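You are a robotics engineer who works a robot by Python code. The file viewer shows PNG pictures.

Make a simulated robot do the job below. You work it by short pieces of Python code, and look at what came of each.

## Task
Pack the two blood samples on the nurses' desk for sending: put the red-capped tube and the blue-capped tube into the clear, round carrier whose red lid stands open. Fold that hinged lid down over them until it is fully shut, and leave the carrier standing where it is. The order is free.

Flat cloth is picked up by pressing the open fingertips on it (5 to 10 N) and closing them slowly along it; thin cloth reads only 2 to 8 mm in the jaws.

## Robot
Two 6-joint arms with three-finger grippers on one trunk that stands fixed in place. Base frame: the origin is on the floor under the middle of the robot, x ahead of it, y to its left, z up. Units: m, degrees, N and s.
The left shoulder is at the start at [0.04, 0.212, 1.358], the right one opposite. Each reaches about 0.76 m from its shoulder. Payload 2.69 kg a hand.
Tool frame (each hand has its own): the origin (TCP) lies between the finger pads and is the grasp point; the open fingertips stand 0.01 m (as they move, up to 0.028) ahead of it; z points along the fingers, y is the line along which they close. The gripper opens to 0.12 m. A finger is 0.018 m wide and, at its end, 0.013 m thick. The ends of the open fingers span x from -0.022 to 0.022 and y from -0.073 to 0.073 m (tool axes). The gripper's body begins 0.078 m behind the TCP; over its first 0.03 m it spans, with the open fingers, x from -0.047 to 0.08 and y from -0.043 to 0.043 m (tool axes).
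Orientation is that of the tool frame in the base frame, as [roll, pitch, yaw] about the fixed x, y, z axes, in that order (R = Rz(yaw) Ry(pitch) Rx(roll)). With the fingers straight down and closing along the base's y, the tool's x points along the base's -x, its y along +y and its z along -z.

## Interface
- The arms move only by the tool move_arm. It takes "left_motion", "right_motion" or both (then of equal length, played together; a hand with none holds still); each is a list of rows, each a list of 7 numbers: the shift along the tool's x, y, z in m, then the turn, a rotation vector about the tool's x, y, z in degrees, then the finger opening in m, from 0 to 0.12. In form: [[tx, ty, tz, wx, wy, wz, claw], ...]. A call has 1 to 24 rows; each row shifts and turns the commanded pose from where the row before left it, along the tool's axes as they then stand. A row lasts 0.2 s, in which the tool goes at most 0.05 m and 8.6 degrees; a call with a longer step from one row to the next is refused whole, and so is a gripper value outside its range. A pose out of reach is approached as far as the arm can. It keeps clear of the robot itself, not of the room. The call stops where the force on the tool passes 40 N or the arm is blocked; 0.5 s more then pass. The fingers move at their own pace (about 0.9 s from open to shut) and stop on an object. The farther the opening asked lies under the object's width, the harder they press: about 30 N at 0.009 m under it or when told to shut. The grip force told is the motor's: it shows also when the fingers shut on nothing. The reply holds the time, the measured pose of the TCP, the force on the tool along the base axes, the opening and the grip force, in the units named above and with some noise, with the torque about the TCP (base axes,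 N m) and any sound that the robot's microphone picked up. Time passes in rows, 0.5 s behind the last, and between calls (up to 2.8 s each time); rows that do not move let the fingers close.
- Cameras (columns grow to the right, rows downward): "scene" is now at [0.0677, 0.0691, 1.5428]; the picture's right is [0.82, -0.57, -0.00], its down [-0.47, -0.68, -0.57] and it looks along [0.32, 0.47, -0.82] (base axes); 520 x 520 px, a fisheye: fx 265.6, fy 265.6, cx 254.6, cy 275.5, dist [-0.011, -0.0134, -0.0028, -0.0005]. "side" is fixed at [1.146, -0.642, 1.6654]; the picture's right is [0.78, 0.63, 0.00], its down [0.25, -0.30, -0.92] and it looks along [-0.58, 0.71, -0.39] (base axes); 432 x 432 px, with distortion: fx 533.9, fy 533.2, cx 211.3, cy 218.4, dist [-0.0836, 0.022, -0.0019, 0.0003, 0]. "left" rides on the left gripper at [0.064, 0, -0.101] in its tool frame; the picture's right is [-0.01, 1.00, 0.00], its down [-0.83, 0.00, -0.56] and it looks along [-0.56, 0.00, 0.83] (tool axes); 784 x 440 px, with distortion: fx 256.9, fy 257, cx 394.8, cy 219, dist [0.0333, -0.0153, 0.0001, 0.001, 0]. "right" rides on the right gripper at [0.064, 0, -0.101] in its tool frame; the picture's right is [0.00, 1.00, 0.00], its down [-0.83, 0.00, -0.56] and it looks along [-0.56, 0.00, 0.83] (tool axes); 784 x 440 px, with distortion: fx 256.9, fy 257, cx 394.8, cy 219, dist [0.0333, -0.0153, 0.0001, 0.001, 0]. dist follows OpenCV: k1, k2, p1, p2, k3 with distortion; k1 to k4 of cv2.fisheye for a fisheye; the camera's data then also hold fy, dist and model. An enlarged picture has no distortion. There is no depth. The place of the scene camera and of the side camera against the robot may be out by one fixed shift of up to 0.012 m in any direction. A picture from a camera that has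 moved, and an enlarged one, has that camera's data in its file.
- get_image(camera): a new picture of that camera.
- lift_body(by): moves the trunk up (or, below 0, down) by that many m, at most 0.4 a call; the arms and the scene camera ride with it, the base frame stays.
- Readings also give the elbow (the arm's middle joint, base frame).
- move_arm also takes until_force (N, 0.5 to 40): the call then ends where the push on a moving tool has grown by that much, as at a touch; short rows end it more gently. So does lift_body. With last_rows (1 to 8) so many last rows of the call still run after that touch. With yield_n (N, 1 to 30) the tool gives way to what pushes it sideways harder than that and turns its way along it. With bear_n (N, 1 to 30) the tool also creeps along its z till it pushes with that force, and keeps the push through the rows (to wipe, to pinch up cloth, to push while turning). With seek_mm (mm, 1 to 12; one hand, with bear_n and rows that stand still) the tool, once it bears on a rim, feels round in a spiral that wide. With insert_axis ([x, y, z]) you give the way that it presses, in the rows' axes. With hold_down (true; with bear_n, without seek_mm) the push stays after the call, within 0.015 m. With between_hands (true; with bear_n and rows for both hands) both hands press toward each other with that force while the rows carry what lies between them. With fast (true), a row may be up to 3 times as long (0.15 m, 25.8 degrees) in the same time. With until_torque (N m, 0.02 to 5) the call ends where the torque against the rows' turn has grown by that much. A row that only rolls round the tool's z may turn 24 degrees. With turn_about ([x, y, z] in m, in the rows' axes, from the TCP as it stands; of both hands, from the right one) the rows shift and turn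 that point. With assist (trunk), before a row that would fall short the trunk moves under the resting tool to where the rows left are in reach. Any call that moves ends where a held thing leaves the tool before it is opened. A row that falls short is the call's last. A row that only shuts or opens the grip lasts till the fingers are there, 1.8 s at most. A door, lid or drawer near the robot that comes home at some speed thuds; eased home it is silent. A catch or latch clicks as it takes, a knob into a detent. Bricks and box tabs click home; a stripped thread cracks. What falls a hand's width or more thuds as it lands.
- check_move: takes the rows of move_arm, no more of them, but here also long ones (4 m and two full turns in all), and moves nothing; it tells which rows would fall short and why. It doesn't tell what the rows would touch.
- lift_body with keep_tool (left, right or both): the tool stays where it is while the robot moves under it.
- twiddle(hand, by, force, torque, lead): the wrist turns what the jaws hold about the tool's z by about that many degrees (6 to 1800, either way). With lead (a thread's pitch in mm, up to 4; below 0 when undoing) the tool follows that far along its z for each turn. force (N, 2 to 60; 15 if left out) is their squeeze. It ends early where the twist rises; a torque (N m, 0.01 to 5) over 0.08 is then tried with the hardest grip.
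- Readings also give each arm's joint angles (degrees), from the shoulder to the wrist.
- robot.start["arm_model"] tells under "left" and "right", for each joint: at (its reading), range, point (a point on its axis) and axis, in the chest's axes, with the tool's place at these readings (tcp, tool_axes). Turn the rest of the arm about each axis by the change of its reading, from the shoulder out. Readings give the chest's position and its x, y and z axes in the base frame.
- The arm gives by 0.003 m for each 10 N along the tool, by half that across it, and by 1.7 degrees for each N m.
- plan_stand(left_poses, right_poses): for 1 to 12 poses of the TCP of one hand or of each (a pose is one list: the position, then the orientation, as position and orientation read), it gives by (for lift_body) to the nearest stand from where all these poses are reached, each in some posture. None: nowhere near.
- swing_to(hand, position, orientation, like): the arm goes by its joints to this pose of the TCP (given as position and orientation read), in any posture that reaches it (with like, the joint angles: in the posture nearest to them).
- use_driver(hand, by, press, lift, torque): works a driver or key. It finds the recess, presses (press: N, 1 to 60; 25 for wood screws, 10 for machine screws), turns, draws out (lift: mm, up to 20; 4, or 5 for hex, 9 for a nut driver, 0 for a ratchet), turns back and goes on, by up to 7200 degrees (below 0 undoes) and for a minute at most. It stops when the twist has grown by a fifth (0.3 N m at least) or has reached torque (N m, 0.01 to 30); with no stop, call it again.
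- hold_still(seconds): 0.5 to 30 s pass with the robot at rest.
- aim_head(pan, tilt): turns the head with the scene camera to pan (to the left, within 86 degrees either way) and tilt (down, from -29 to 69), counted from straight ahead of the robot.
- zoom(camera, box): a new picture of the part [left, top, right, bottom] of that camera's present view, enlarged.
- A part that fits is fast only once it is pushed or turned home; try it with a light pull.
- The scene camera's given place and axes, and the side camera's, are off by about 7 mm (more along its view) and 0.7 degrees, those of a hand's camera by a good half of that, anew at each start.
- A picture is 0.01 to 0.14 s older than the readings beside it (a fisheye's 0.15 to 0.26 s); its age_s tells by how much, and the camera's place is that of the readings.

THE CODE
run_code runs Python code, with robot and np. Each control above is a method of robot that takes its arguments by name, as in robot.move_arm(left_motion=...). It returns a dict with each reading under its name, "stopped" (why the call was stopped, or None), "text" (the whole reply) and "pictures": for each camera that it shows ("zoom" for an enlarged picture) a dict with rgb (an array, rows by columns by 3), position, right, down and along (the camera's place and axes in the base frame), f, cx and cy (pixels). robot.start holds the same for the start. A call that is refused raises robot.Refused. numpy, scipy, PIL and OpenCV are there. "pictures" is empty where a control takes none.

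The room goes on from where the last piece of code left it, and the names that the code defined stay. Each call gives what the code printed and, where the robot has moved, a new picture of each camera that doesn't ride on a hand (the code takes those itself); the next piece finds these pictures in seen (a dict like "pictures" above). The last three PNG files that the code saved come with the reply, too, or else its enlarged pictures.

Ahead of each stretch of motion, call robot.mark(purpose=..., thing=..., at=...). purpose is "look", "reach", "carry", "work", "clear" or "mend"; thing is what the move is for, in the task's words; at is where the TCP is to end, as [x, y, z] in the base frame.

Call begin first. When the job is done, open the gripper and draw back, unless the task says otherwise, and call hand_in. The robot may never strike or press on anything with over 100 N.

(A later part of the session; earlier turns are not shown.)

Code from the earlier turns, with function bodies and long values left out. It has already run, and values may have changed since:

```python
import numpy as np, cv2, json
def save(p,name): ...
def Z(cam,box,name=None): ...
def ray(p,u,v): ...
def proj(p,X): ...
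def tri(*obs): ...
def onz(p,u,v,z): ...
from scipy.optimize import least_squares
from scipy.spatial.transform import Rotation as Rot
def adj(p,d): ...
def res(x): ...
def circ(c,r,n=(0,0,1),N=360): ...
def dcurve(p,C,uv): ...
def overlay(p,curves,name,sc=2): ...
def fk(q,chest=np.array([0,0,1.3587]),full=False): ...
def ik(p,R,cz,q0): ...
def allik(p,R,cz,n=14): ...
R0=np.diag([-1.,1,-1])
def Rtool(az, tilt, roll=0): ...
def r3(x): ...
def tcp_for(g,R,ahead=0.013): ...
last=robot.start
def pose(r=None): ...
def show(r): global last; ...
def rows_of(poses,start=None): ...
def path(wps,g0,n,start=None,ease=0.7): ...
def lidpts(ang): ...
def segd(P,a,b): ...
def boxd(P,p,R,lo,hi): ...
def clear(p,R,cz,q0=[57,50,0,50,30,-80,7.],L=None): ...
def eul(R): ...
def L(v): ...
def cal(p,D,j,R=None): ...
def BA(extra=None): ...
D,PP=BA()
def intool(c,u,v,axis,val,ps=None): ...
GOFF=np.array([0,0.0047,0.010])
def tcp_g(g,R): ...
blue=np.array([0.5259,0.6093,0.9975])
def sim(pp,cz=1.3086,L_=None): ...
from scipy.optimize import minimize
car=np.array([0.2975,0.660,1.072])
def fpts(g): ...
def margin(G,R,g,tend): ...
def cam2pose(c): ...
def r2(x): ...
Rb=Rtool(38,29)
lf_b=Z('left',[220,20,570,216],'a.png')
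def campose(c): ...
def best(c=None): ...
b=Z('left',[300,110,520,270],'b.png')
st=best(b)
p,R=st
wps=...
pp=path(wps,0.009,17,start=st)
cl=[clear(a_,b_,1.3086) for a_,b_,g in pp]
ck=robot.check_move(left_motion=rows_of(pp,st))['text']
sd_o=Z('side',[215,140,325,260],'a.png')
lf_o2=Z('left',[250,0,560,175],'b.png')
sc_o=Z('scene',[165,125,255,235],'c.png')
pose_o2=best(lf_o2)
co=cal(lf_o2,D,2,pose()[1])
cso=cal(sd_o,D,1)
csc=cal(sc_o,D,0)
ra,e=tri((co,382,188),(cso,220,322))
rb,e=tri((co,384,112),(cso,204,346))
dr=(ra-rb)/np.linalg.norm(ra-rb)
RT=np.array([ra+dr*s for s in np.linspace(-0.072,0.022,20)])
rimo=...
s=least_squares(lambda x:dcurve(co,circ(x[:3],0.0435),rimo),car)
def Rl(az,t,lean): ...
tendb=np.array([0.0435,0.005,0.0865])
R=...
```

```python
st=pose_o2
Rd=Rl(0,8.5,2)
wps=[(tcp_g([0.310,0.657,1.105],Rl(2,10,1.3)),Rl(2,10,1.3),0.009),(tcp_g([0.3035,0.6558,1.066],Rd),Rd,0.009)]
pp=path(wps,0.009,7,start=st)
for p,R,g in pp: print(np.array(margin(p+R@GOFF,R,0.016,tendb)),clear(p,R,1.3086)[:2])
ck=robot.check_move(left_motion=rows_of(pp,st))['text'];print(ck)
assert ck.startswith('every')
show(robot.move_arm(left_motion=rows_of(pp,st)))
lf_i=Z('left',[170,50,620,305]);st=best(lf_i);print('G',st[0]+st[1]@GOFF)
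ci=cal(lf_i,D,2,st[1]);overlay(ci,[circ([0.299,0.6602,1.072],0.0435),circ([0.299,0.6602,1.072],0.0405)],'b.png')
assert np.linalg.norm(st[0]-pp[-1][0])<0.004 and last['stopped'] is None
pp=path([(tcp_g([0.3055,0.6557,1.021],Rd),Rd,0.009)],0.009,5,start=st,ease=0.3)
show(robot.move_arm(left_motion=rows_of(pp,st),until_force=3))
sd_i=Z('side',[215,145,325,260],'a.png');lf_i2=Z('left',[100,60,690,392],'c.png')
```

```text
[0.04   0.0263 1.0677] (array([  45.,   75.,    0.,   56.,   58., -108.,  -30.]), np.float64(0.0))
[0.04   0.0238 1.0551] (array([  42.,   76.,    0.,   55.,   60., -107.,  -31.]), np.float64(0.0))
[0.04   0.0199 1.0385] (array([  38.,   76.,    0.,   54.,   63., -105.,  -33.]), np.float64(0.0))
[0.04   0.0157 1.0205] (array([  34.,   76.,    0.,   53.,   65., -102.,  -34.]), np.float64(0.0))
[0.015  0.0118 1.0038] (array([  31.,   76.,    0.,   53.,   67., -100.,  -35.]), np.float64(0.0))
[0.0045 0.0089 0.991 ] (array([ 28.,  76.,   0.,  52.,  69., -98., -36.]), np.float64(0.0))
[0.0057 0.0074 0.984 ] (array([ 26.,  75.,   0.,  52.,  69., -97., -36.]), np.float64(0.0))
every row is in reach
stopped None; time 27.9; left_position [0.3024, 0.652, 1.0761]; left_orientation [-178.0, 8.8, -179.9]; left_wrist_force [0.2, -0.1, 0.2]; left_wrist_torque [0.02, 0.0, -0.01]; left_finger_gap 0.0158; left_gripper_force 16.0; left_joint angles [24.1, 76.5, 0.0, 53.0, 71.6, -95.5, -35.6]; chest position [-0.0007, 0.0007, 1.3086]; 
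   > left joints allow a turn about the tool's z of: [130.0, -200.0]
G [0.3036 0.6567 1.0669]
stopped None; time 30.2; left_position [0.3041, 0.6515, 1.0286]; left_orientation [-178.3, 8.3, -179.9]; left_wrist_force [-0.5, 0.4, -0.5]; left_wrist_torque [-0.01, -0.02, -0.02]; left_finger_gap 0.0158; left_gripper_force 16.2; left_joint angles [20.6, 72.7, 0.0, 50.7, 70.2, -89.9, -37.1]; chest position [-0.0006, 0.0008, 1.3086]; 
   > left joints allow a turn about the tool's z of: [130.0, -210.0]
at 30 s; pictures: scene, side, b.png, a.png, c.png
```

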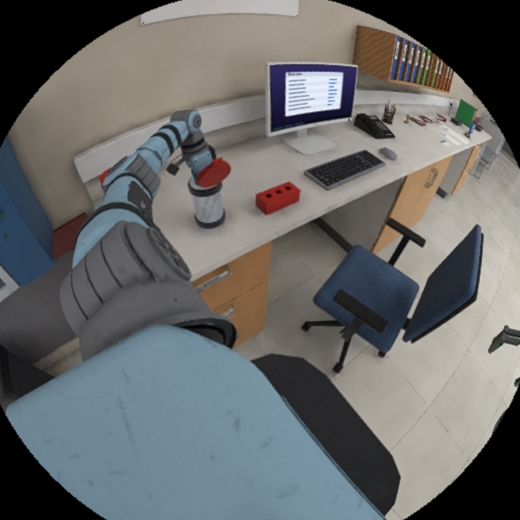

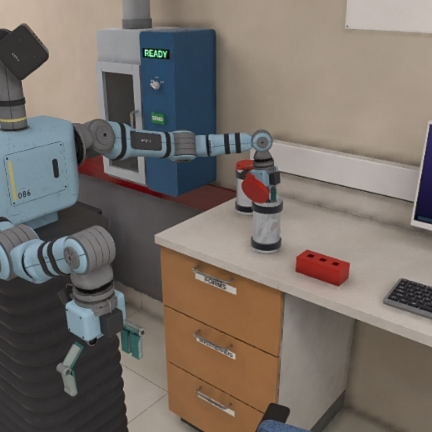

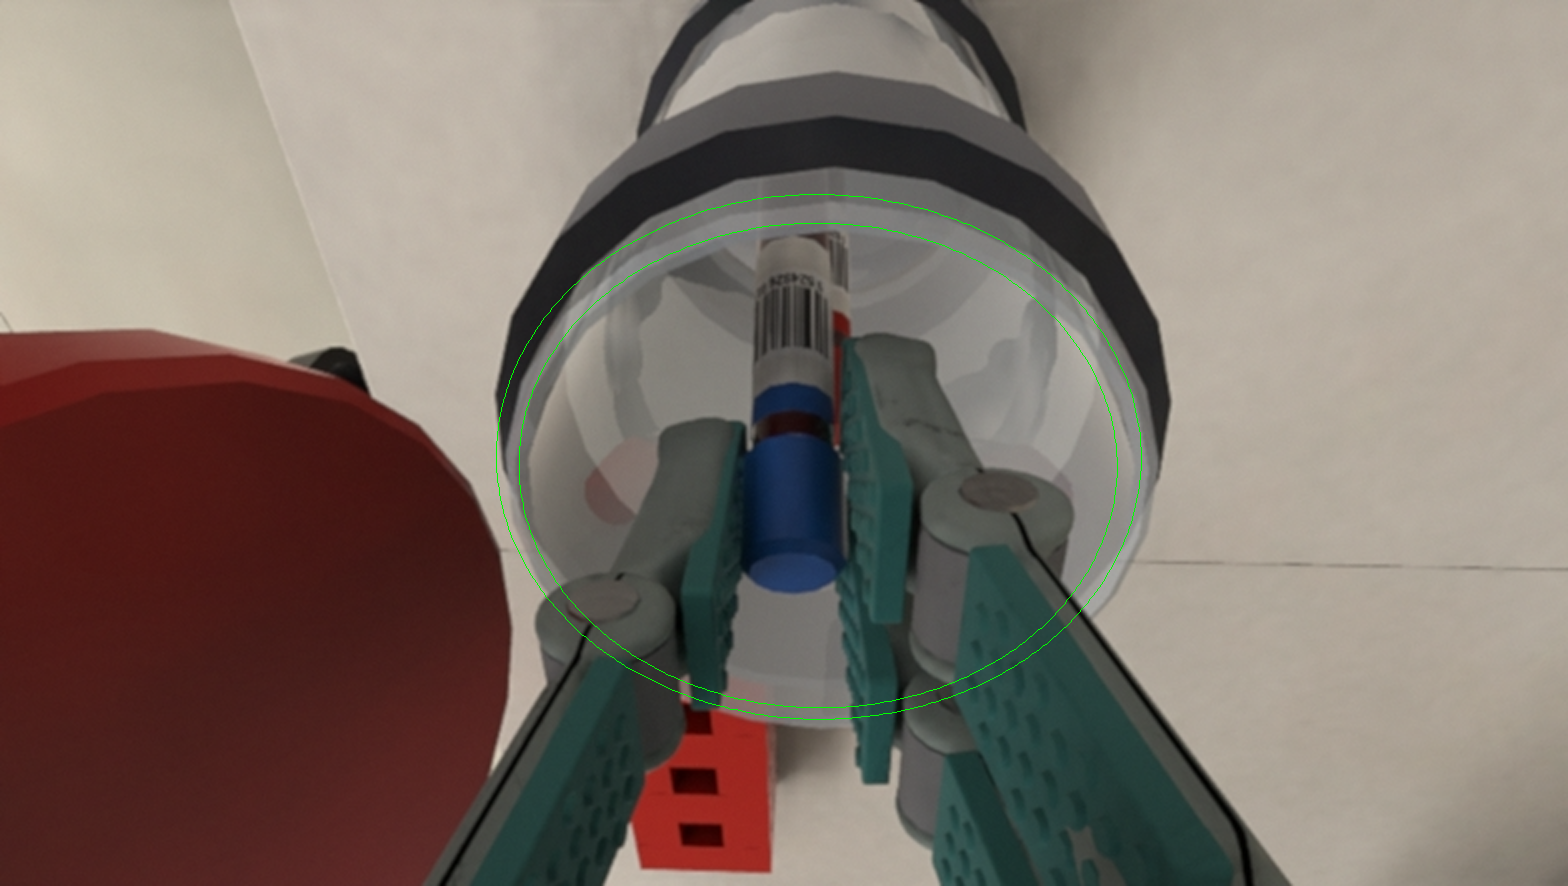

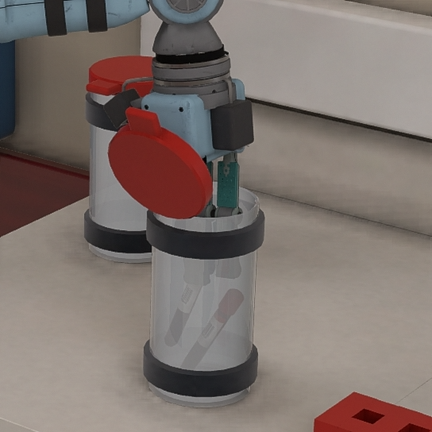

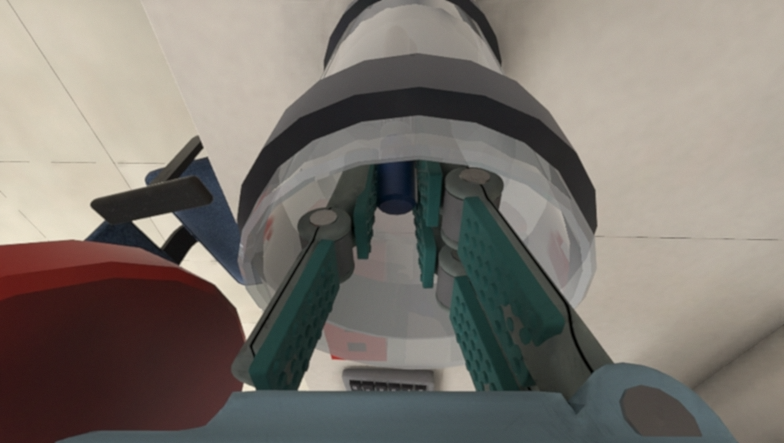

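```python
robot.mark(purpose='clear',thing='blue-capped tube',at=[0.304,0.652,1.13])
show(robot.move_arm(left_motion=[[0,0,0,0,0,0,0.021]]))
sd_i=Z('side',[215,145,325,260],'a.png');lf_i3=Z('left',[100,60,690,392],'b.png')
TIP=np.array([0,0.0047,0.019])
tips=[[0.298,0.62,1.21],[0.298,0.55,1.205],[0.298,0.535,1.165],[0.298,0.57,1.16],[0.298,0.61,1.16],[0.298,0.655,1.14],[0.298,0.68,1.085]]
def Rxy(tx,ty,yaw): # fingers lean tx toward +x, ty toward +y
    return (Rot.from_euler('x',ty,degrees=True)*Rot.from_euler('y',-tx,degrees=True)*Rot.from_euler('z',yaw,degrees=True)).as_matrix()@R0
for cz in (1.3086,):
 for tx,ty in [(0,0),(0,10),(0,20),(0,35),(-5,20),(-10,30),(-10,45),(5,10),(10,10),(10,0),(0,60)]:
  R=Rxy(tx,ty,0);print(cz,tx,ty)
  for nm,qq in (('A',[45,70,0,70,50,-100,-20]),('B',[0,120,0,80,110,-90,-10])):
    o=[ik(np.array(t)-R@TIP,R,cz,qq) for t in tips]
    print('   ',nm,[(int(q[0]),int(q[1]),int(q[5]),round(float(e))) for q,e in o])
```

```text
stopped None; time 30.8; left_position [0.3044, 0.6518, 1.0282]; left_orientation [-178.3, 8.3, -179.9]; left_wrist_force [-0.1, 0.0, 0.6]; left_wrist_torque [0.02, -0.01, 0.01]; left_finger_gap 0.0212; left_gripper_force 0.0; left_joint angles [21.1, 72.5, 0.0, 50.4, 69.8, -90.1, -37.3]; chest position [-0.0006, 0.0008, 1.3086]; 
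   > left joints allow a turn about the tool's z of: [130.0, -210.0]
1.3086 0 0
    A [(-17, 117, -91, 0), (0, 111, -93, 0), (5, 102, -95, 0), (0, 104, -91, 0), (32, 81, -114, 13), (45, 73, -114, 15), (68, 63, -105, 0)]
    B [(-17, 117, -91, 0), (0, 111, -93, 0), (5, 102, -95, 0), (0, 104, -91, 0), (-12, 110, -86, 0), (-33, 114, -81, 0), (-61, 116, -78, 0)]
1.3086 0 10
    A [(-4, 113, -89, 0), (4, 110, -93, 0), (7, 101, -97, 0), (7, 99, -97, 0), (29, 81, -114, 5), (39, 74, -114, 3), (37, 70, -105, 0)]
    B [(-4, 113, -89, 0), (4, 110, -93, 0), (7, 101, -97, 0), (7, 99, -97, 0), (0, 103, -90, 0), (-14, 107, -80, 0), (-32, 109, -67, 0)]
1.3086 0 20
    A [(2, 109, -92, 0), (4, 111, -94, 0), (4, 104, -95, 0), (10, 95, -102, 0), (22, 84, -111, 0), (23, 81, -107, 0), (15, 79, -95, 0)]
    B [(2, 109, -92, 0), (4, 111, -94, 0), (4, 104, -95, 0), (10, 95, -102, 0), (10, 95, -99, 0), (0, 98, -88, 0), (-15, 100, -72, 0)]
1.3086 0 35
    A [(6, 103, -99, 0), (-1, 115, -92, 0), (-7, 114, -89, 0), (0, 102, -98, 0), (9, 90, -107, 2), (5, 90, -98, 5), (-6, 90, -84, 4)]
    B [(6, 103, -99, 0), (-1, 115, -92, 0), (-7, 114, -89, 0), (0, 102, -98, 0), (9, 90, -107, 2), (5, 90, -98, 5), (-6, 90, -84, 4)]
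1.3086 -5 20
    A [(-8, 116, -88, 0), (-4, 119, -89, 0), (-7, 115, -86, 0), (-6, 111, -88, 0), (23, 82, -114, 12), (32, 74, -114, 6), (31, 69, -107, 0)]
    B [(-8, 116, -88, 0), (-4, 119, -89, 0), (-7, 115, -86, 0), (-6, 111, -88, 0), (-8, 110, -86, 0), (-16, 110, -79, 0), (-31, 110, -66, 0)]
1.3086 -10 30
    A [(-14, 121, -87, 0), (-13, 127, -86, 0), (-18, 127, -81, 0), (-18, 121, -83, 0), (17, 83, -114, 22), (25, 74, -114, 14), (29, 64, -110, 0)]
    B [(-14, 121, -87, 0), (-13, 127, -86, 0), (-18, 127, -81, 0), (-18, 121, -83, 0), (-18, 117, -83, 0), (-24, 115, -78, 0), (-37, 115, -66, 0)]
1.3086 -10 45
    A [(-16, 122, -89, 0), (-20, 133, -85, 0), (-27, 135, -80, 0), (-26, 127, -83, 0), (-24, 121, -85, 0), (16, 72, -114, 12), (18, 62, -109, 0)]
    B [(-16, 122, -89, 0), (-20, 133, -85, 0), (-27, 135, -80, 0), (-26, 127, -83, 0), (-24, 121, -85, 0), (-27, 116, -81, 0), (-41, 117, -69, 0)]
1.3086 5 10
    A [(7, 105, -93, 0), (20, 97, -105, 0), (20, 90, -108, 9), (19, 90, -106, 9), (19, 90, -103, 5), (23, 85, -101, 0), (19, 80, -94, 0)]
    B [(7, 105, -93, 0), (20, 97, -105, 0), (20, 90, -108, 9), (19, 90, -106, 9), (19, 90, -103, 5), (7, 94, -90, 0), (-14, 99, -72, 0)]
1.3086 10 10
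    A [(31, 90, -109, 2), (29, 90, -112, 11), (20, 90, -107, 21), (19, 90, -105, 22), (20, 90, -102, 17), (16, 90, -94, 10), (2, 90, -80, 7)]
    B [(31, 90, -109, 2), (29, 90, -112, 11), (20, 90, -107, 21), (19, 90, -105, 22), (20, 90, -102, 17), (16, 90, -94, 10), (2, 90, -80, 7)]
1.3086 10 0
    A [(8, 104, -94, 0), (30, 90, -112, 7), (21, 90, -106, 20), (20, 90, -105, 16), (21, 90, -102, 7), (36, 80, -107, 0), (36, 75, -99, 0)]
    B [(8, 104, -94, 0), (30, 90, -112, 7), (21, 90, -106, 20), (20, 90, -105, 16), (21, 90, -102, 7), (-1, 99, -85, 0), (-30, 104, -70, 0)]
1.3086 0 60
    A [(-9, 106, -104, 0), (-22, 130, -93, 0), (-33, 136, -88, 0), (-30, 124, -93, 0), (-23, 110, -97, 0), (-4, 81, -106, 0), (-5, 72, -98, 0)]
    B [(-9, 106, -104, 0), (-22, 130, -93, 0), (-33, 136, -88, 0), (-30, 124, -93, 0), (-23, 110, -97, 0), (-19, 98, -96, 0), (-5, 72, -98, 0)]
at 31 s; pictures: scene, side, a.png, b.png
```

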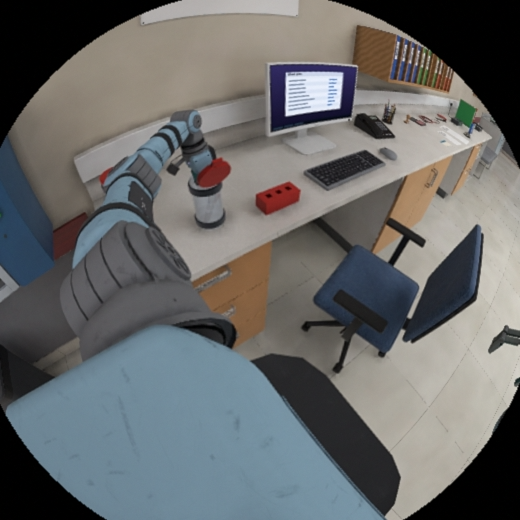

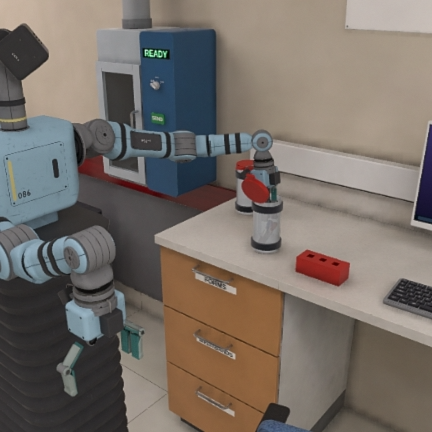

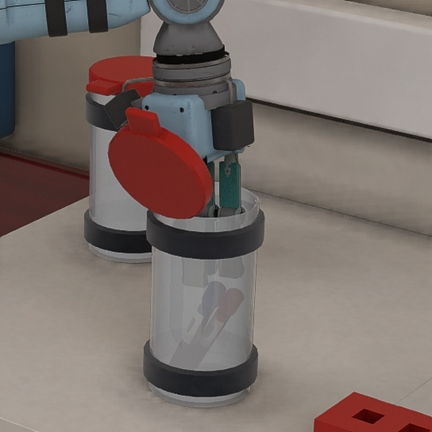

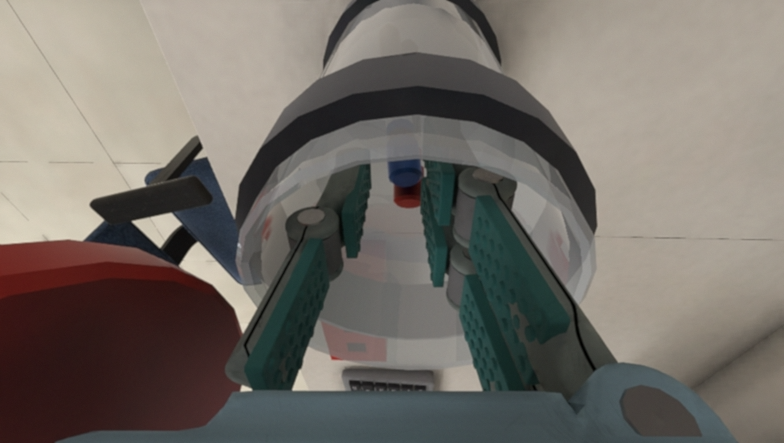

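```python
hinge=np.array([0.298,0.6135,1.077]);LP=lidpts(115)
st=best(lf_i3);p,R=st
def fingd(Lp,p,R,g=0.0): return min(boxd(Lp,p,R,[-0.0225,0.0047-g/2-0.014,-0.02],[0.0225,0.0047+g/2+0.014,0.022]),boxd(Lp,p,R,[-0.0225,0.0047-g/2-0.021,-0.045],[0.0225,0.0047+g/2+0.021,-0.02]),boxd(Lp,p,R,[-0.0225,-0.034,-0.08],[0.0225,0.043,-0.045]))
for Gout,Rout in [([0.305,0.65,1.17],Rxy(9,5,0)),([0.303,0.64,1.19],Rxy(6,14,0)),([0.303,0.635,1.20],Rxy(5,20,0))]:
  for tipe in ([0.298,0.53,1.20],[0.298,0.52,1.19],[0.298,0.535,1.21]):
    Re=Rxy(-3,20,0)
    qa,ea=ik(tcp_g(Gout,Rout),Rout,1.3086,[45,70,0,60,50,-100,-20]);qb,eb=ik(np.array(tipe)-Re@TIP,Re,1.3086,[0,120,0,80,110,-90,-10])
    o=[fk(qa+(qb-qa)*u,np.array([0,0,1.3086])) for u in np.linspace(0,1,21)]
    print(qa.round(0),round(ea,1),qb.round(0),round(eb,1),'clear',round(min(fingd(LP,a,b) for a,b in o),3),[(a+b@TIP).round(3) for a,b in o[5:16:5]])
```

```text
[  41.   79.    0.   64.   61. -111.  -30.] 0.0 [ -2. 118.   0. 104.  98. -89.  14.] 0.0 clear 0.033 [array([0.298, 0.653, 1.195]), array([0.301, 0.63 , 1.218]), array([0.305, 0.586, 1.22 ])]
[  41.   79.    0.   64.   61. -111.  -30.] 0.0 [ -3. 118.   0. 106.  98. -88.  17.] 0.0 clear 0.029 [array([0.3  , 0.652, 1.195]), array([0.304, 0.627, 1.217]), array([0.309, 0.579, 1.215])]
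[  41.   79.    0.   64.   61. -111.  -30.] 0.0 [ -2. 119.   0. 102.  99. -90.  12.] 0.0 clear 0.04 [array([0.296, 0.654, 1.196]), array([0.298, 0.632, 1.222]), array([0.303, 0.59 , 1.227])]
[  35.   82.    0.   78.   61. -112.  -21.] 0.0 [ -2. 118.   0. 104.  98. -89.  14.] 0.0 clear 0.03 [array([0.299, 0.636, 1.202]), array([0.3  , 0.612, 1.215]), array([0.303, 0.576, 1.214])]
[  35.   82.    0.   78.   61. -112.  -21.] 0.0 [ -3. 118.   0. 106.  98. -88.  17.] 0.0 clear 0.025 [array([0.301, 0.634, 1.202]), array([0.304, 0.608, 1.213]), array([0.306, 0.569, 1.209])]
[  35.   82.    0.   78.   61. -112.  -21.] 0.0 [ -2. 119.   0. 102.  99. -90.  12.] 0.0 clear 0.036 [array([0.297, 0.637, 1.204]), array([0.298, 0.615, 1.219]), array([0.3  , 0.58 , 1.221])]
[  30.   85.    0.   85.   61. -111.  -15.] 0.0 [ -2. 118.   0. 104.  98. -89.  14.] 0.0 clear 0.027 [array([0.301, 0.626, 1.205]), array([0.301, 0.603, 1.213]), array([0.302, 0.57 , 1.211])]
[  30.   85.    0.   85.   61. -111.  -15.] 0.0 [ -3. 118.   0. 106.  98. -88.  17.] 0.0 clear 0.023 [array([0.303, 0.625, 1.205]), array([0.304, 0.599, 1.21 ]), array([0.304, 0.563, 1.205])]
[  30.   85.    0.   85.   61. -111.  -15.] 0.0 [ -2. 119.   0. 102.  99. -90.  12.] 0.0 clear 0.033 [array([0.299, 0.628, 1.207]), array([0.299, 0.606, 1.216]), array([0.3  , 0.574, 1.218])]
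at 31 s; pictures: none, as the robot has not moved
```

```python
Ro=Rxy(6,14,0);Rm=Rxy(8.5,5,0)
wps=[(p+[-0.0008,0.0003,0.04],R,0.021),(p+[-0.001,0.0005,0.075],R,0.021),(tcp_g([0.304,0.653,1.145],Rm),Rm,0.010),(tcp_g([0.303,0.64,1.19],Ro),Ro,0.0)]
pp=path(wps,0.021,9,start=st)
sim(pp)
ck=robot.check_move(left_motion=rows_of(pp,st))['text'];print(ck)
assert ck.startswith('every')
robot.mark(purpose='clear',thing='blue-capped tube',at=L(pp[-1][0]))
show(robot.move_arm(left_motion=rows_of(pp,st)))
lf_in=Z('left',[200,0,560,202],'c.png')
assert last['stopped'] is None
Re=Rxy(-3,20,0);pe=np.array([0.298,0.53,1.20])-Re@TIP
qb,eb=ik(pe,Re,1.3086,[0,120,0,80,110,-90,-10]);qa=np.array(last['left_joint angles'])
o=[fk(qa+(qb-qa)*u,np.array([0,0,1.3086])) for u in np.linspace(0,1,21)]
c_=min(fingd(LP,a,b) for a,b in o);print(c_);assert c_>0.02
robot.mark(purpose='reach',thing='hinged red lid',at=L(pe))
show(robot.swing_to(hand='left',position=L(pe),orientation=eul(Re),like=L(qb)))
sd_l=Z('side',[205,140,325,260],'a.png');lf_l=Z('left',[250,30,650,255],'b.png')
```

```text
[0.3044 0.6509 1.0385] [ 23.  73.   0.  50.  69. -92. -37.] 0.0 fore 0.106 neck 0.078 body 0.006
[0.3041 0.651  1.055 ] [ 24.  74.   0.  51.  69. -94. -37.] 0.0 fore 0.116 neck 0.083 body 0.013
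[0.3038 0.6512 1.077 ] [ 28.  75.   0.  52.  68. -97. -36.] 0.0 fore 0.13 neck 0.094 body 0.022
[0.3037 0.6513 1.1028] [  34.   75.    0.   52.   64. -102.  -37.] 0.0 fore 0.144 neck 0.108 body 0.035
[0.3031 0.6501 1.13  ] [  34.   77.    0.   57.   65. -105.  -34.] 0.0 fore 0.162 neck 0.121 body 0.045
[0.3025 0.6473 1.1553] [  29.   82.    0.   65.   70. -103.  -28.] 0.0 fore 0.184 neck 0.134 body 0.056
[0.3022 0.6424 1.1757] [  28.   85.    0.   71.   69. -104.  -24.] 0.0 fore 0.197 neck 0.146 body 0.069
[0.302  0.6368 1.1903] [  32.   83.    0.   75.   65. -109.  -22.] 0.0 fore 0.2 neck 0.155 body 0.079
[0.302  0.633  1.1985] [  35.   82.    0.   78.   61. -112.  -21.] 0.0 fore 0.2 neck 0.16 body 0.085
every row is in reach
stopped None; time 33.0; left_position [0.3004, 0.6315, 1.1979]; left_orientation [166.0, 5.5, 178.8]; left_wrist_force [0.8, 0.0, -0.6]; left_wrist_torque [-0.01, -0.01, -0.01]; left_finger_gap 0.0002; left_gripper_force 24.8; left_joint angles [12.0, 98.0, 0.0, 77.8, 82.9, -94.6, -15.0]; chest position [0.0013, 0.0008, 1.3078]; 
   > left joints allow a turn about the tool's z of: [150.0, -190.0]
0.019987226422676828
Traceback (most recent call last):
  File "code33", line 15, in <module>
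    c_=min(fingd(LP,a,b) for a,b in o);print(c_);assert c_>0.02
                                                        ^^^^^^^
AssertionError
at 33 s; pictures: scene, side, c.png
```

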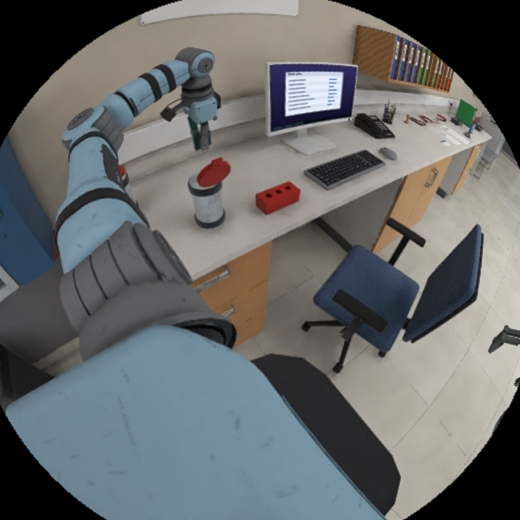

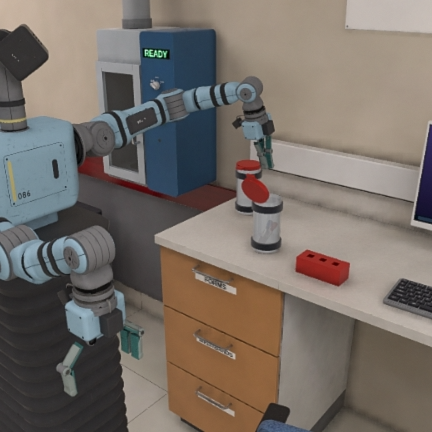

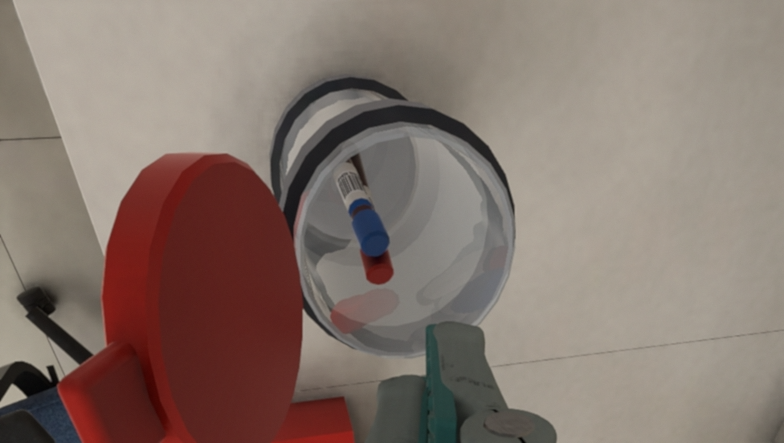

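```python
st=best(lf_in);cin=cal(lf_in,D,2,st[1]);cp=campose(lf_in)
print('tips',intool(cin,428,325,0,0.022,cp),intool(cin,482,329,0,0.022,cp),intool(cin,381,381,0,0.009,cp))
CT=np.array([0,0.0177,0.017])
def onlid(th,rho=0.075,off=0.009): return hinge+Rot.from_euler('x',th,degrees=True).apply([0,rho,off])
Re=Rxy(-3,21,0)
def T(tip,R): return (np.array(tip)-R@TIP,R,0.0)
pe=onlid(115,off=0.009+0.010)-Re@CT
wps=[T([0.30,0.595,1.205],Rxy(2,17,0)),T([0.299,0.55,1.205],Rxy(-1,19,0)),T([0.298,0.525,1.18],Re),(pe,Re,0.0)]
pp=path(wps,0.0,10,start=st)
q=np.array(last['left_joint angles']);cs_=[]
for p,R,g in pp:
    q,e=ik(p,R,1.308,q);cs_.append(fingd(LP,p,R));print((p+R@TIP),q.round(0),round(e,1),round(cs_[-1],3))
ck=robot.check_move(left_motion=rows_of(pp,st))['text'];print(ck)
assert ck.startswith('every') and min(cs_)>0.003
robot.mark(purpose='reach',thing='hinged red lid',at=L(pe))
show(robot.move_arm(left_motion=rows_of(pp,st)))
sd_l=Z('side',[205,140,325,260],'a.png');lf_l=Z('left',[250,20,650,300],'b.png');sc_l=Z('scene',[170,130,275,235],'c.png')
```

```text
tips [0.022  0.0041 0.0225] [0.022  0.0162 0.0194] [ 0.009  -0.0073  0.0208]
[0.3021 0.6341 1.1872] [ 11. 100.   0.  80.  84. -95. -13.] 0.0 0.047
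[0.3012 0.621  1.1964] [ 10. 102.   0.  83.  86. -95.  -9.] 0.0 0.041
[0.3002 0.6025 1.2042] [  9. 105.   0.  88.  88. -96.  -4.] 0.0 0.029
[0.2996 0.5786 1.2051] [  6. 108.   0.  94.  91. -95.   2.] 0.0 0.021
[0.2991 0.5523 1.205 ] [  3. 113.   0.  99.  95. -92.   9.] 0.0 0.029
[0.2982 0.5295 1.1909] [ -2. 117.   0. 105.  96. -89.  16.] 0.0 0.026
[0.298  0.5258 1.1704] [ -4. 115.   0. 108.  93. -88.  19.] 0.0 0.022
[0.2979 0.5323 1.1529] [ -5. 111.   0. 108.  90. -88.  19.] 0.0 0.02
[0.2979 0.5434 1.139 ] [ -5. 108.   0. 106.  86. -89.  18.] 0.0 0.014
[0.2979 0.5532 1.1304] [ -5. 105.   0. 105.  84. -90.  16.] 0.0 0.003
every row is in reach
Traceback (most recent call last):
  File "code34", line 15, in <module>
    assert ck.startswith('every') and min(cs_)>0.003
           ^^^^^^^^^^^^^^^^^^^^^^^^^^^^^^^^^^^^^^^^^
AssertionError
at 33 s; pictures: scene, side
```

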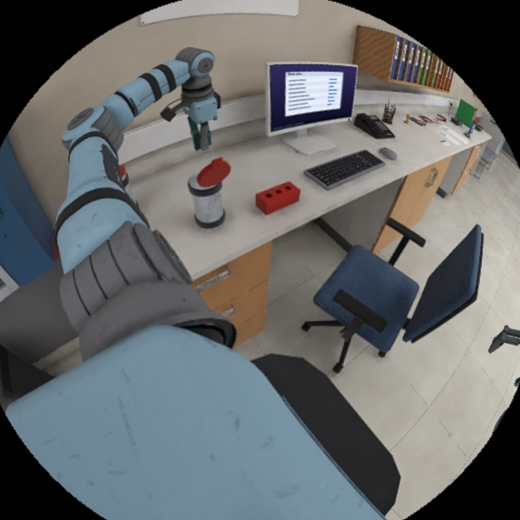

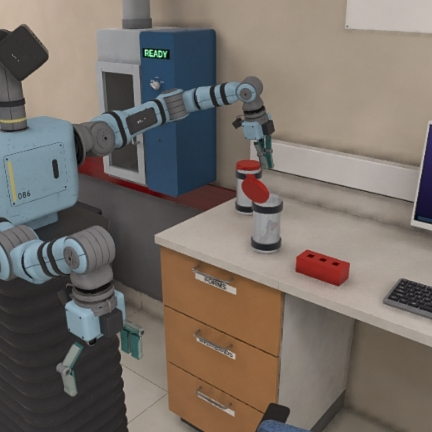

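```python
CT=np.array([0,0.017,0.019])
pe=onlid(115,rho=0.081,off=0.009+0.011)-Re@CT
wps=[T([0.30,0.595,1.205],Rxy(2,17,0)),T([0.299,0.552,1.204],Rxy(-1,19,0)),T([0.298,0.528,1.18],Re),(pe,Re,0.0)]
pp=path(wps,0.0,9,start=st)
cs_=[fingd(LP,p,R) for p,R,g in pp];print(np.array(cs_))
ck=robot.check_move(left_motion=rows_of(pp,st))['text'];print(ck)
assert ck.startswith('every') and min(cs_)>0.005
robot.mark(purpose='reach',thing='hinged red lid',at=L(pe))
show(robot.move_arm(left_motion=rows_of(pp,st)))
sd_l=Z('side',[205,140,325,260],'a.png');lf_l=Z('left',[250,20,650,300]);sc_l=Z('scene',[170,130,275,235],'c.png')
st=best(lf_l);overlay(cal(lf_l,D,2,st[1]),[LP[:48],LP[48:96],circ(car,0.0435),hinge[None]],'b.png')
```

```text
[0.0463 0.0397 0.0267 0.0228 0.0285 0.0216 0.0187 0.0137 0.0085]
every row is in reach
stopped None; time 35.3; left_position [0.3, 0.5389, 1.1548]; left_orientation [159.2, -2.5, -179.1]; left_wrist_force [0.3, 0.0, 0.8]; left_wrist_torque [-0.01, 0.01, 0.01]; left_finger_gap 0.0002; left_gripper_force 24.5; left_joint angles [-3.4, 105.3, 0.0, 104.9, 84.7, -91.0, 16.1]; chest position [0.0015, 0.0011, 1.3079]; 
   > left joints allow a turn about the tool's z of: [180.0, -150.0]
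at 35 s; pictures: scene, side, a.png, c.png, b.png
```

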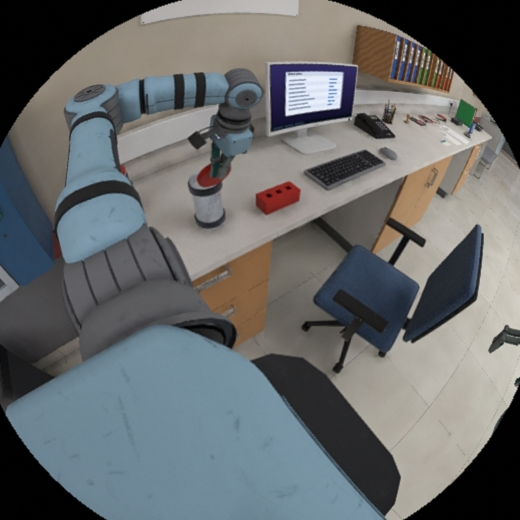

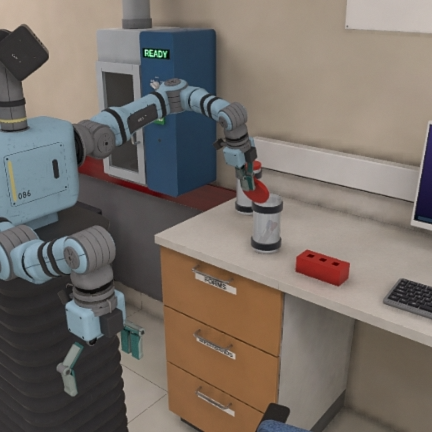

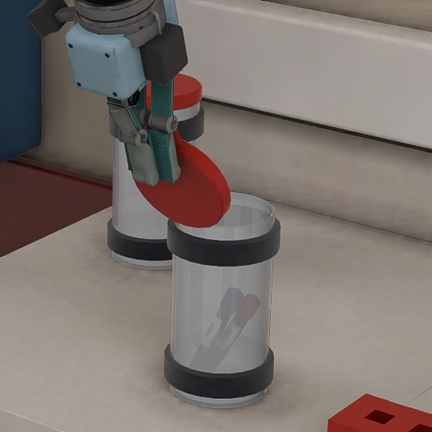

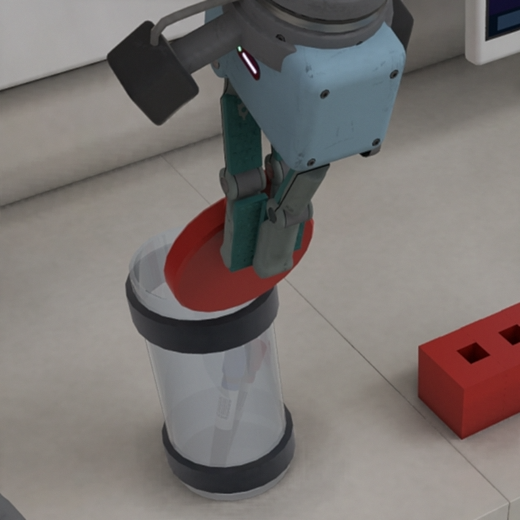

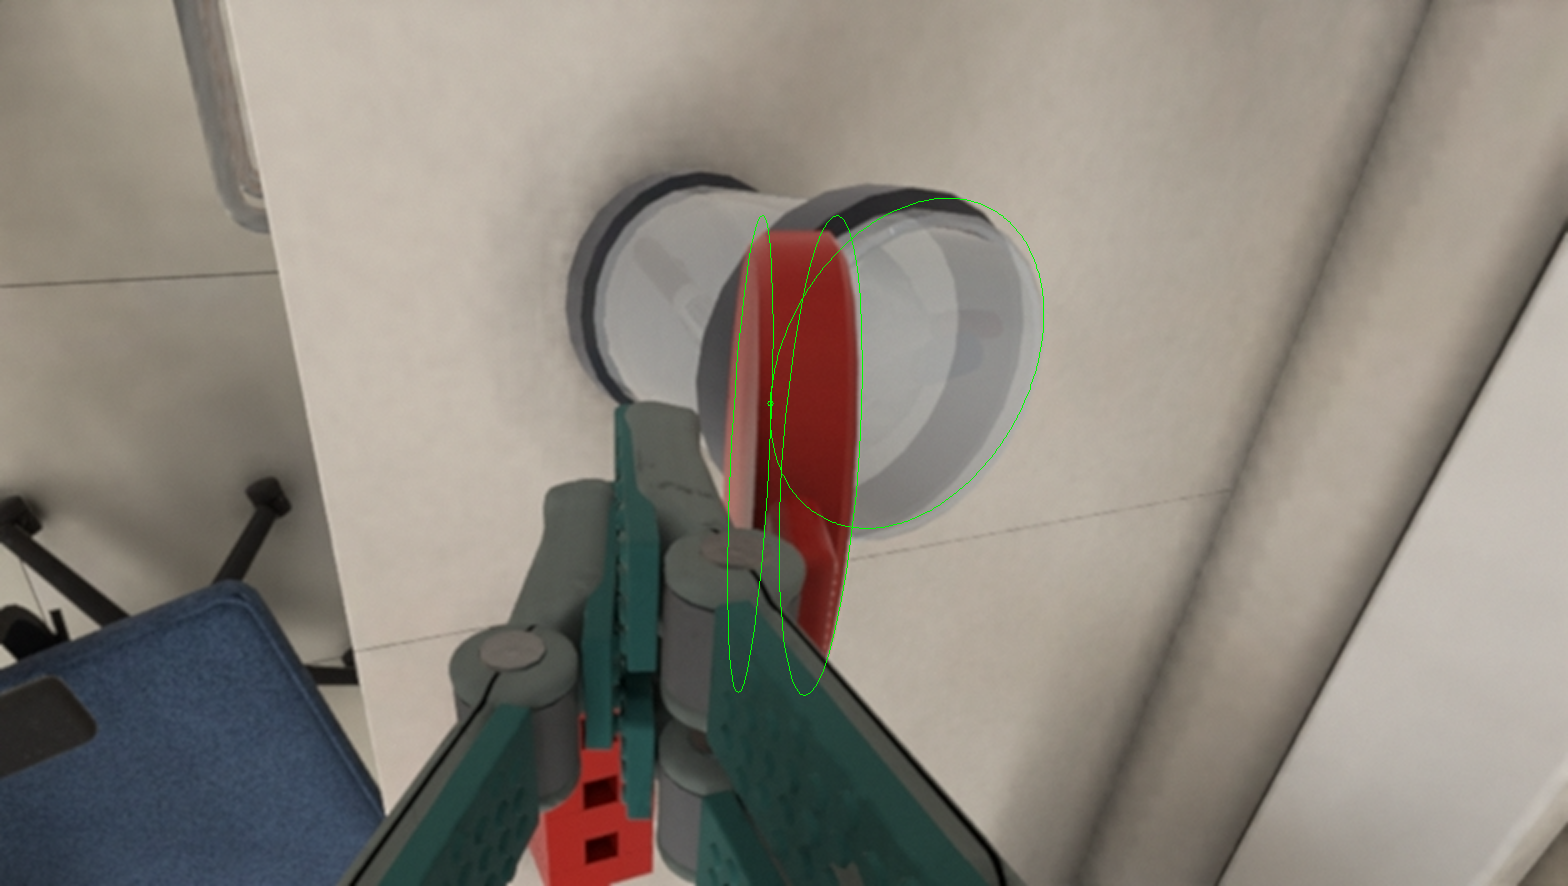

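```python
hinge=np.array([0.2995,0.6132,1.077])
def lidpose(th,off=0.009):
    u=np.clip(th/115,0,1);R=Rxy(-3*u,7+14*u,0);return (onlid(th,0.076+0.005*u,off)-R@CT,R,0.0)
q=np.array(last['left_joint angles'])
for th in range(115,-6,-15):
    p,R,g=lidpose(th);q,e=ik(p,R,1.308,q);print(th,p,q.round(0),round(e,1))
print(robot.check_move(left_motion=rows_of([lidpose(t) for t in range(115,-6,-10)],st))['text'])
robot.mark(purpose='work',thing='hinged red lid',at=L(lidpose(0)[0]))
pp=[lidpose(115,0.0145),lidpose(115),lidpose(110.5),lidpose(105),lidpose(100),lidpose(95)]
show(robot.move_arm(left_motion=rows_of(pp,st),until_force=4))
sd_l2=Z('side',[205,140,325,260],'a.png');lf_l=Z('left',[250,20,650,300]);sc_l2=Z('scene',[170,130,275,235],'c.png')
st=best(lf_l);LQ=lidpts(95);overlay(cal(lf_l,D,2,st[1]),[LQ[:48],LQ[48:96],circ(car+[0.002,0,0],0.0435),hinge[None]],'b.png')
```

```text
115 [0.3005 0.5481 1.1582] [ -5. 107.   0. 102.  86. -90.  14.] 0.0
100 [0.3004 0.5681 1.1669] [ -2. 105.   0.  96.  86. -91.   7.] 0.0
85 [0.3002 0.5893 1.1702] [ -2. 105.   0.  90.  87. -90.   0.] 0.0
70 [0.3001 0.6103 1.1681] [ -5. 105.   0.  82.  90. -87.  -6.] 0.0
55 [0.3    0.6298 1.1608] [ -9. 107.   0.  75.  95. -83. -13.] 0.0
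40 [0.2998 0.6464 1.149 ] [-16. 108.   0.  68. 101. -79. -19.] 0.0
25 [0.2997 0.6592 1.1335] [-24. 110.   0.  61. 109. -74. -26.] 0.0
10 [0.2996 0.6674 1.1155] [-32. 111.   0.  55. 118. -70. -32.] 0.0
-5 [0.2995 0.6705 1.0961] [-39. 111.   0.  51. 124. -67. -36.] 0.0
every row is in reach
stopped None; time 37.3; left_position [0.2986, 0.5769, 1.1689]; left_orientation [161.3, -2.3, -179.3]; left_wrist_force [0.2, -0.7, -0.1]; left_wrist_torque [0.02, 0.03, -0.01]; left_finger_gap 0.0002; left_gripper_force 24.3; left_joint angles [0.2, 103.4, 0.0, 94.6, 85.0, -93.1, 4.5]; chest position [0.0014, 0.0012, 1.3079]; 
   > left joints allow a turn about the tool's z of: [170.0, -160.0]
at 37 s; pictures: scene, side, a.png, c.png, b.png
```

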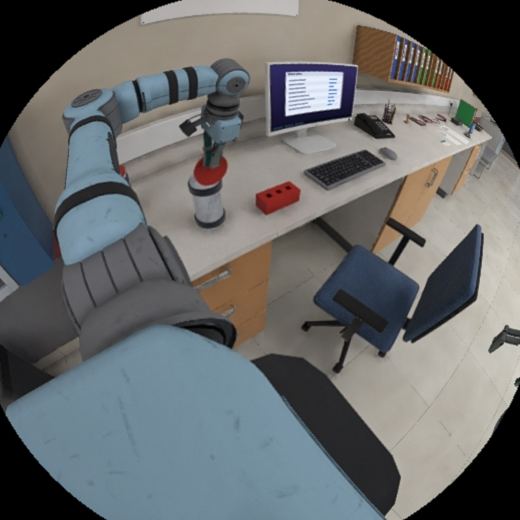

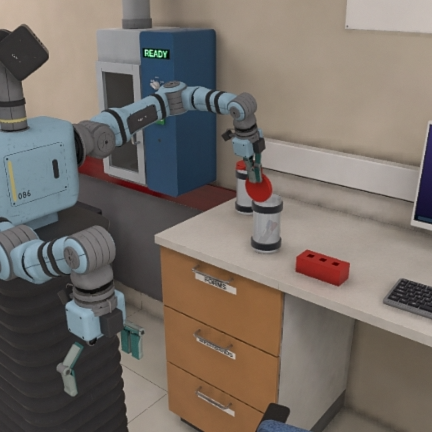

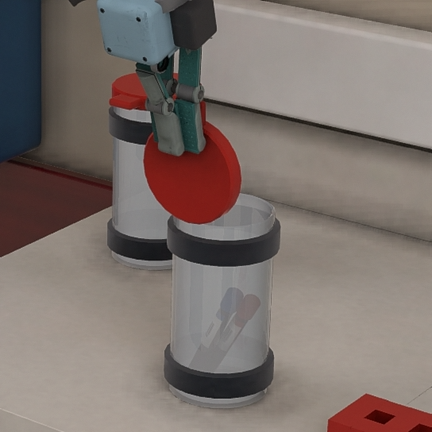

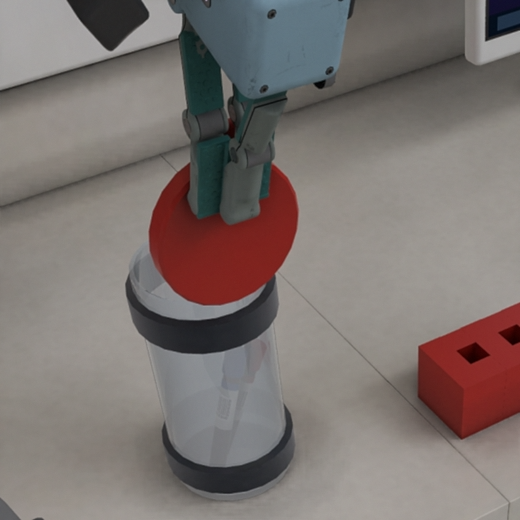

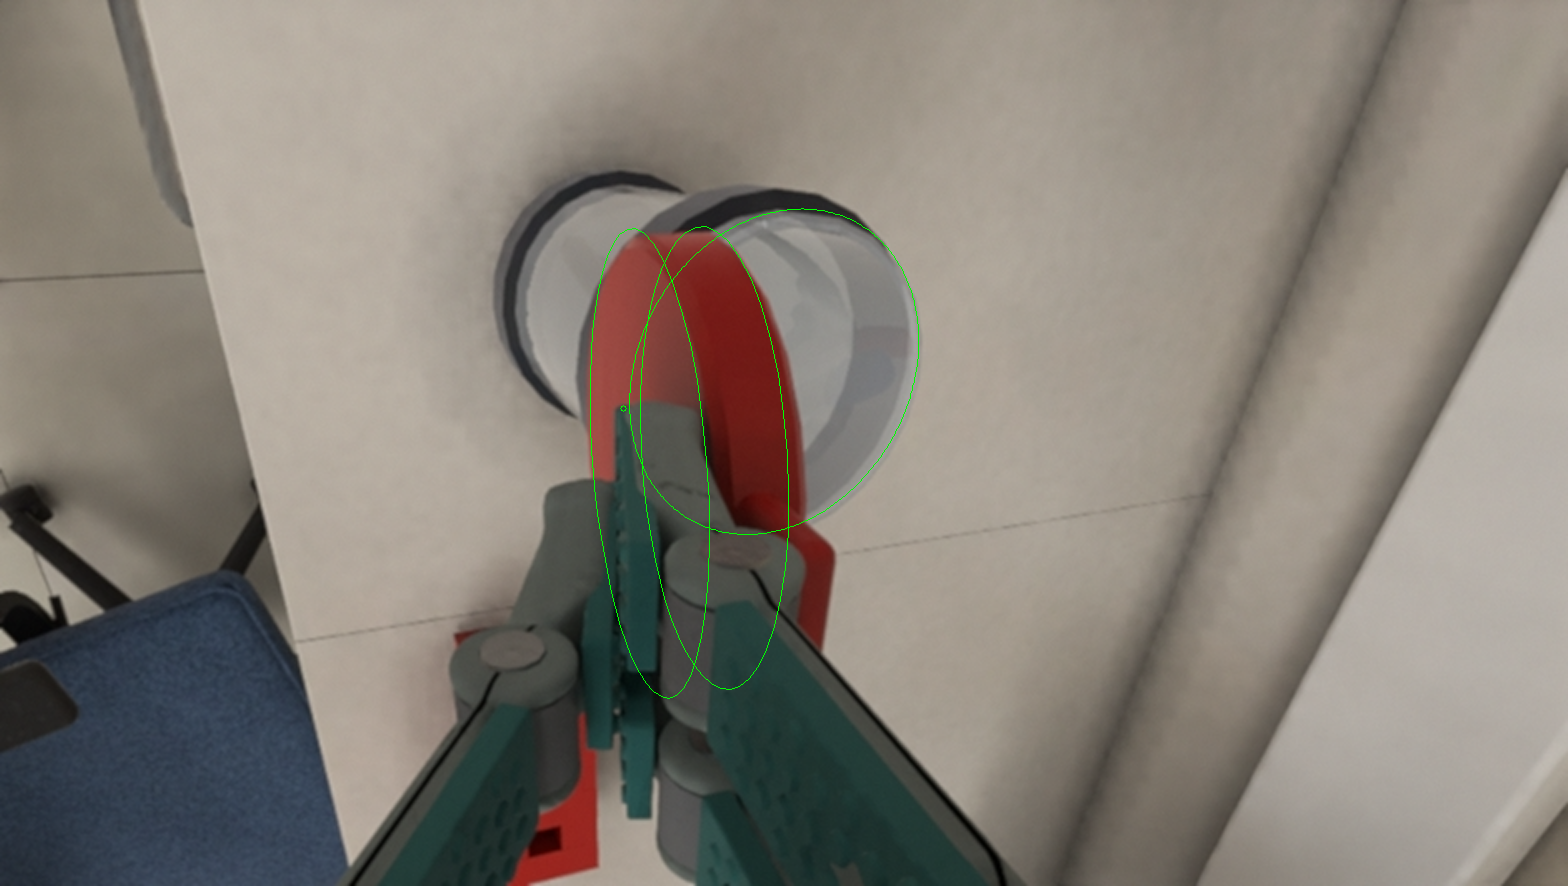

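```python
pp=[lidpose(t) for t in (89,81,72,62,52,42,33,25,19,15)]
show(robot.move_arm(left_motion=rows_of(pp,st)))
sd_l3=Z('side',[205,140,325,260],'a.png');lf_l=Z('left',[200,20,600,300]);sc_l3=Z('scene',[170,130,275,235],'c.png')
st=best(lf_l);LQ=lidpts(15);overlay(cal(lf_l,D,2,st[1]),[LQ[:48],LQ[48:96],hinge[None]],'b.png')
```

```text
stopped None; time 39.8; left_position [0.3, 0.6629, 1.1201]; left_orientation [171.4, -0.9, -179.6]; left_wrist_force [0.9, 0.8, -0.1]; left_wrist_torque [0.03, -0.01, 0.01]; left_finger_gap 0.0002; left_gripper_force 24.3; left_joint angles [-29.9, 110.8, 0.0, 56.8, 114.9, -71.9, -29.2]; chest position [0.0017, 0.0012, 1.3079]; 
   > left joints allow a turn about the tool's z of: [140.0, -200.0]
at 40 s; pictures: scene, side, a.png, c.png, b.png
```

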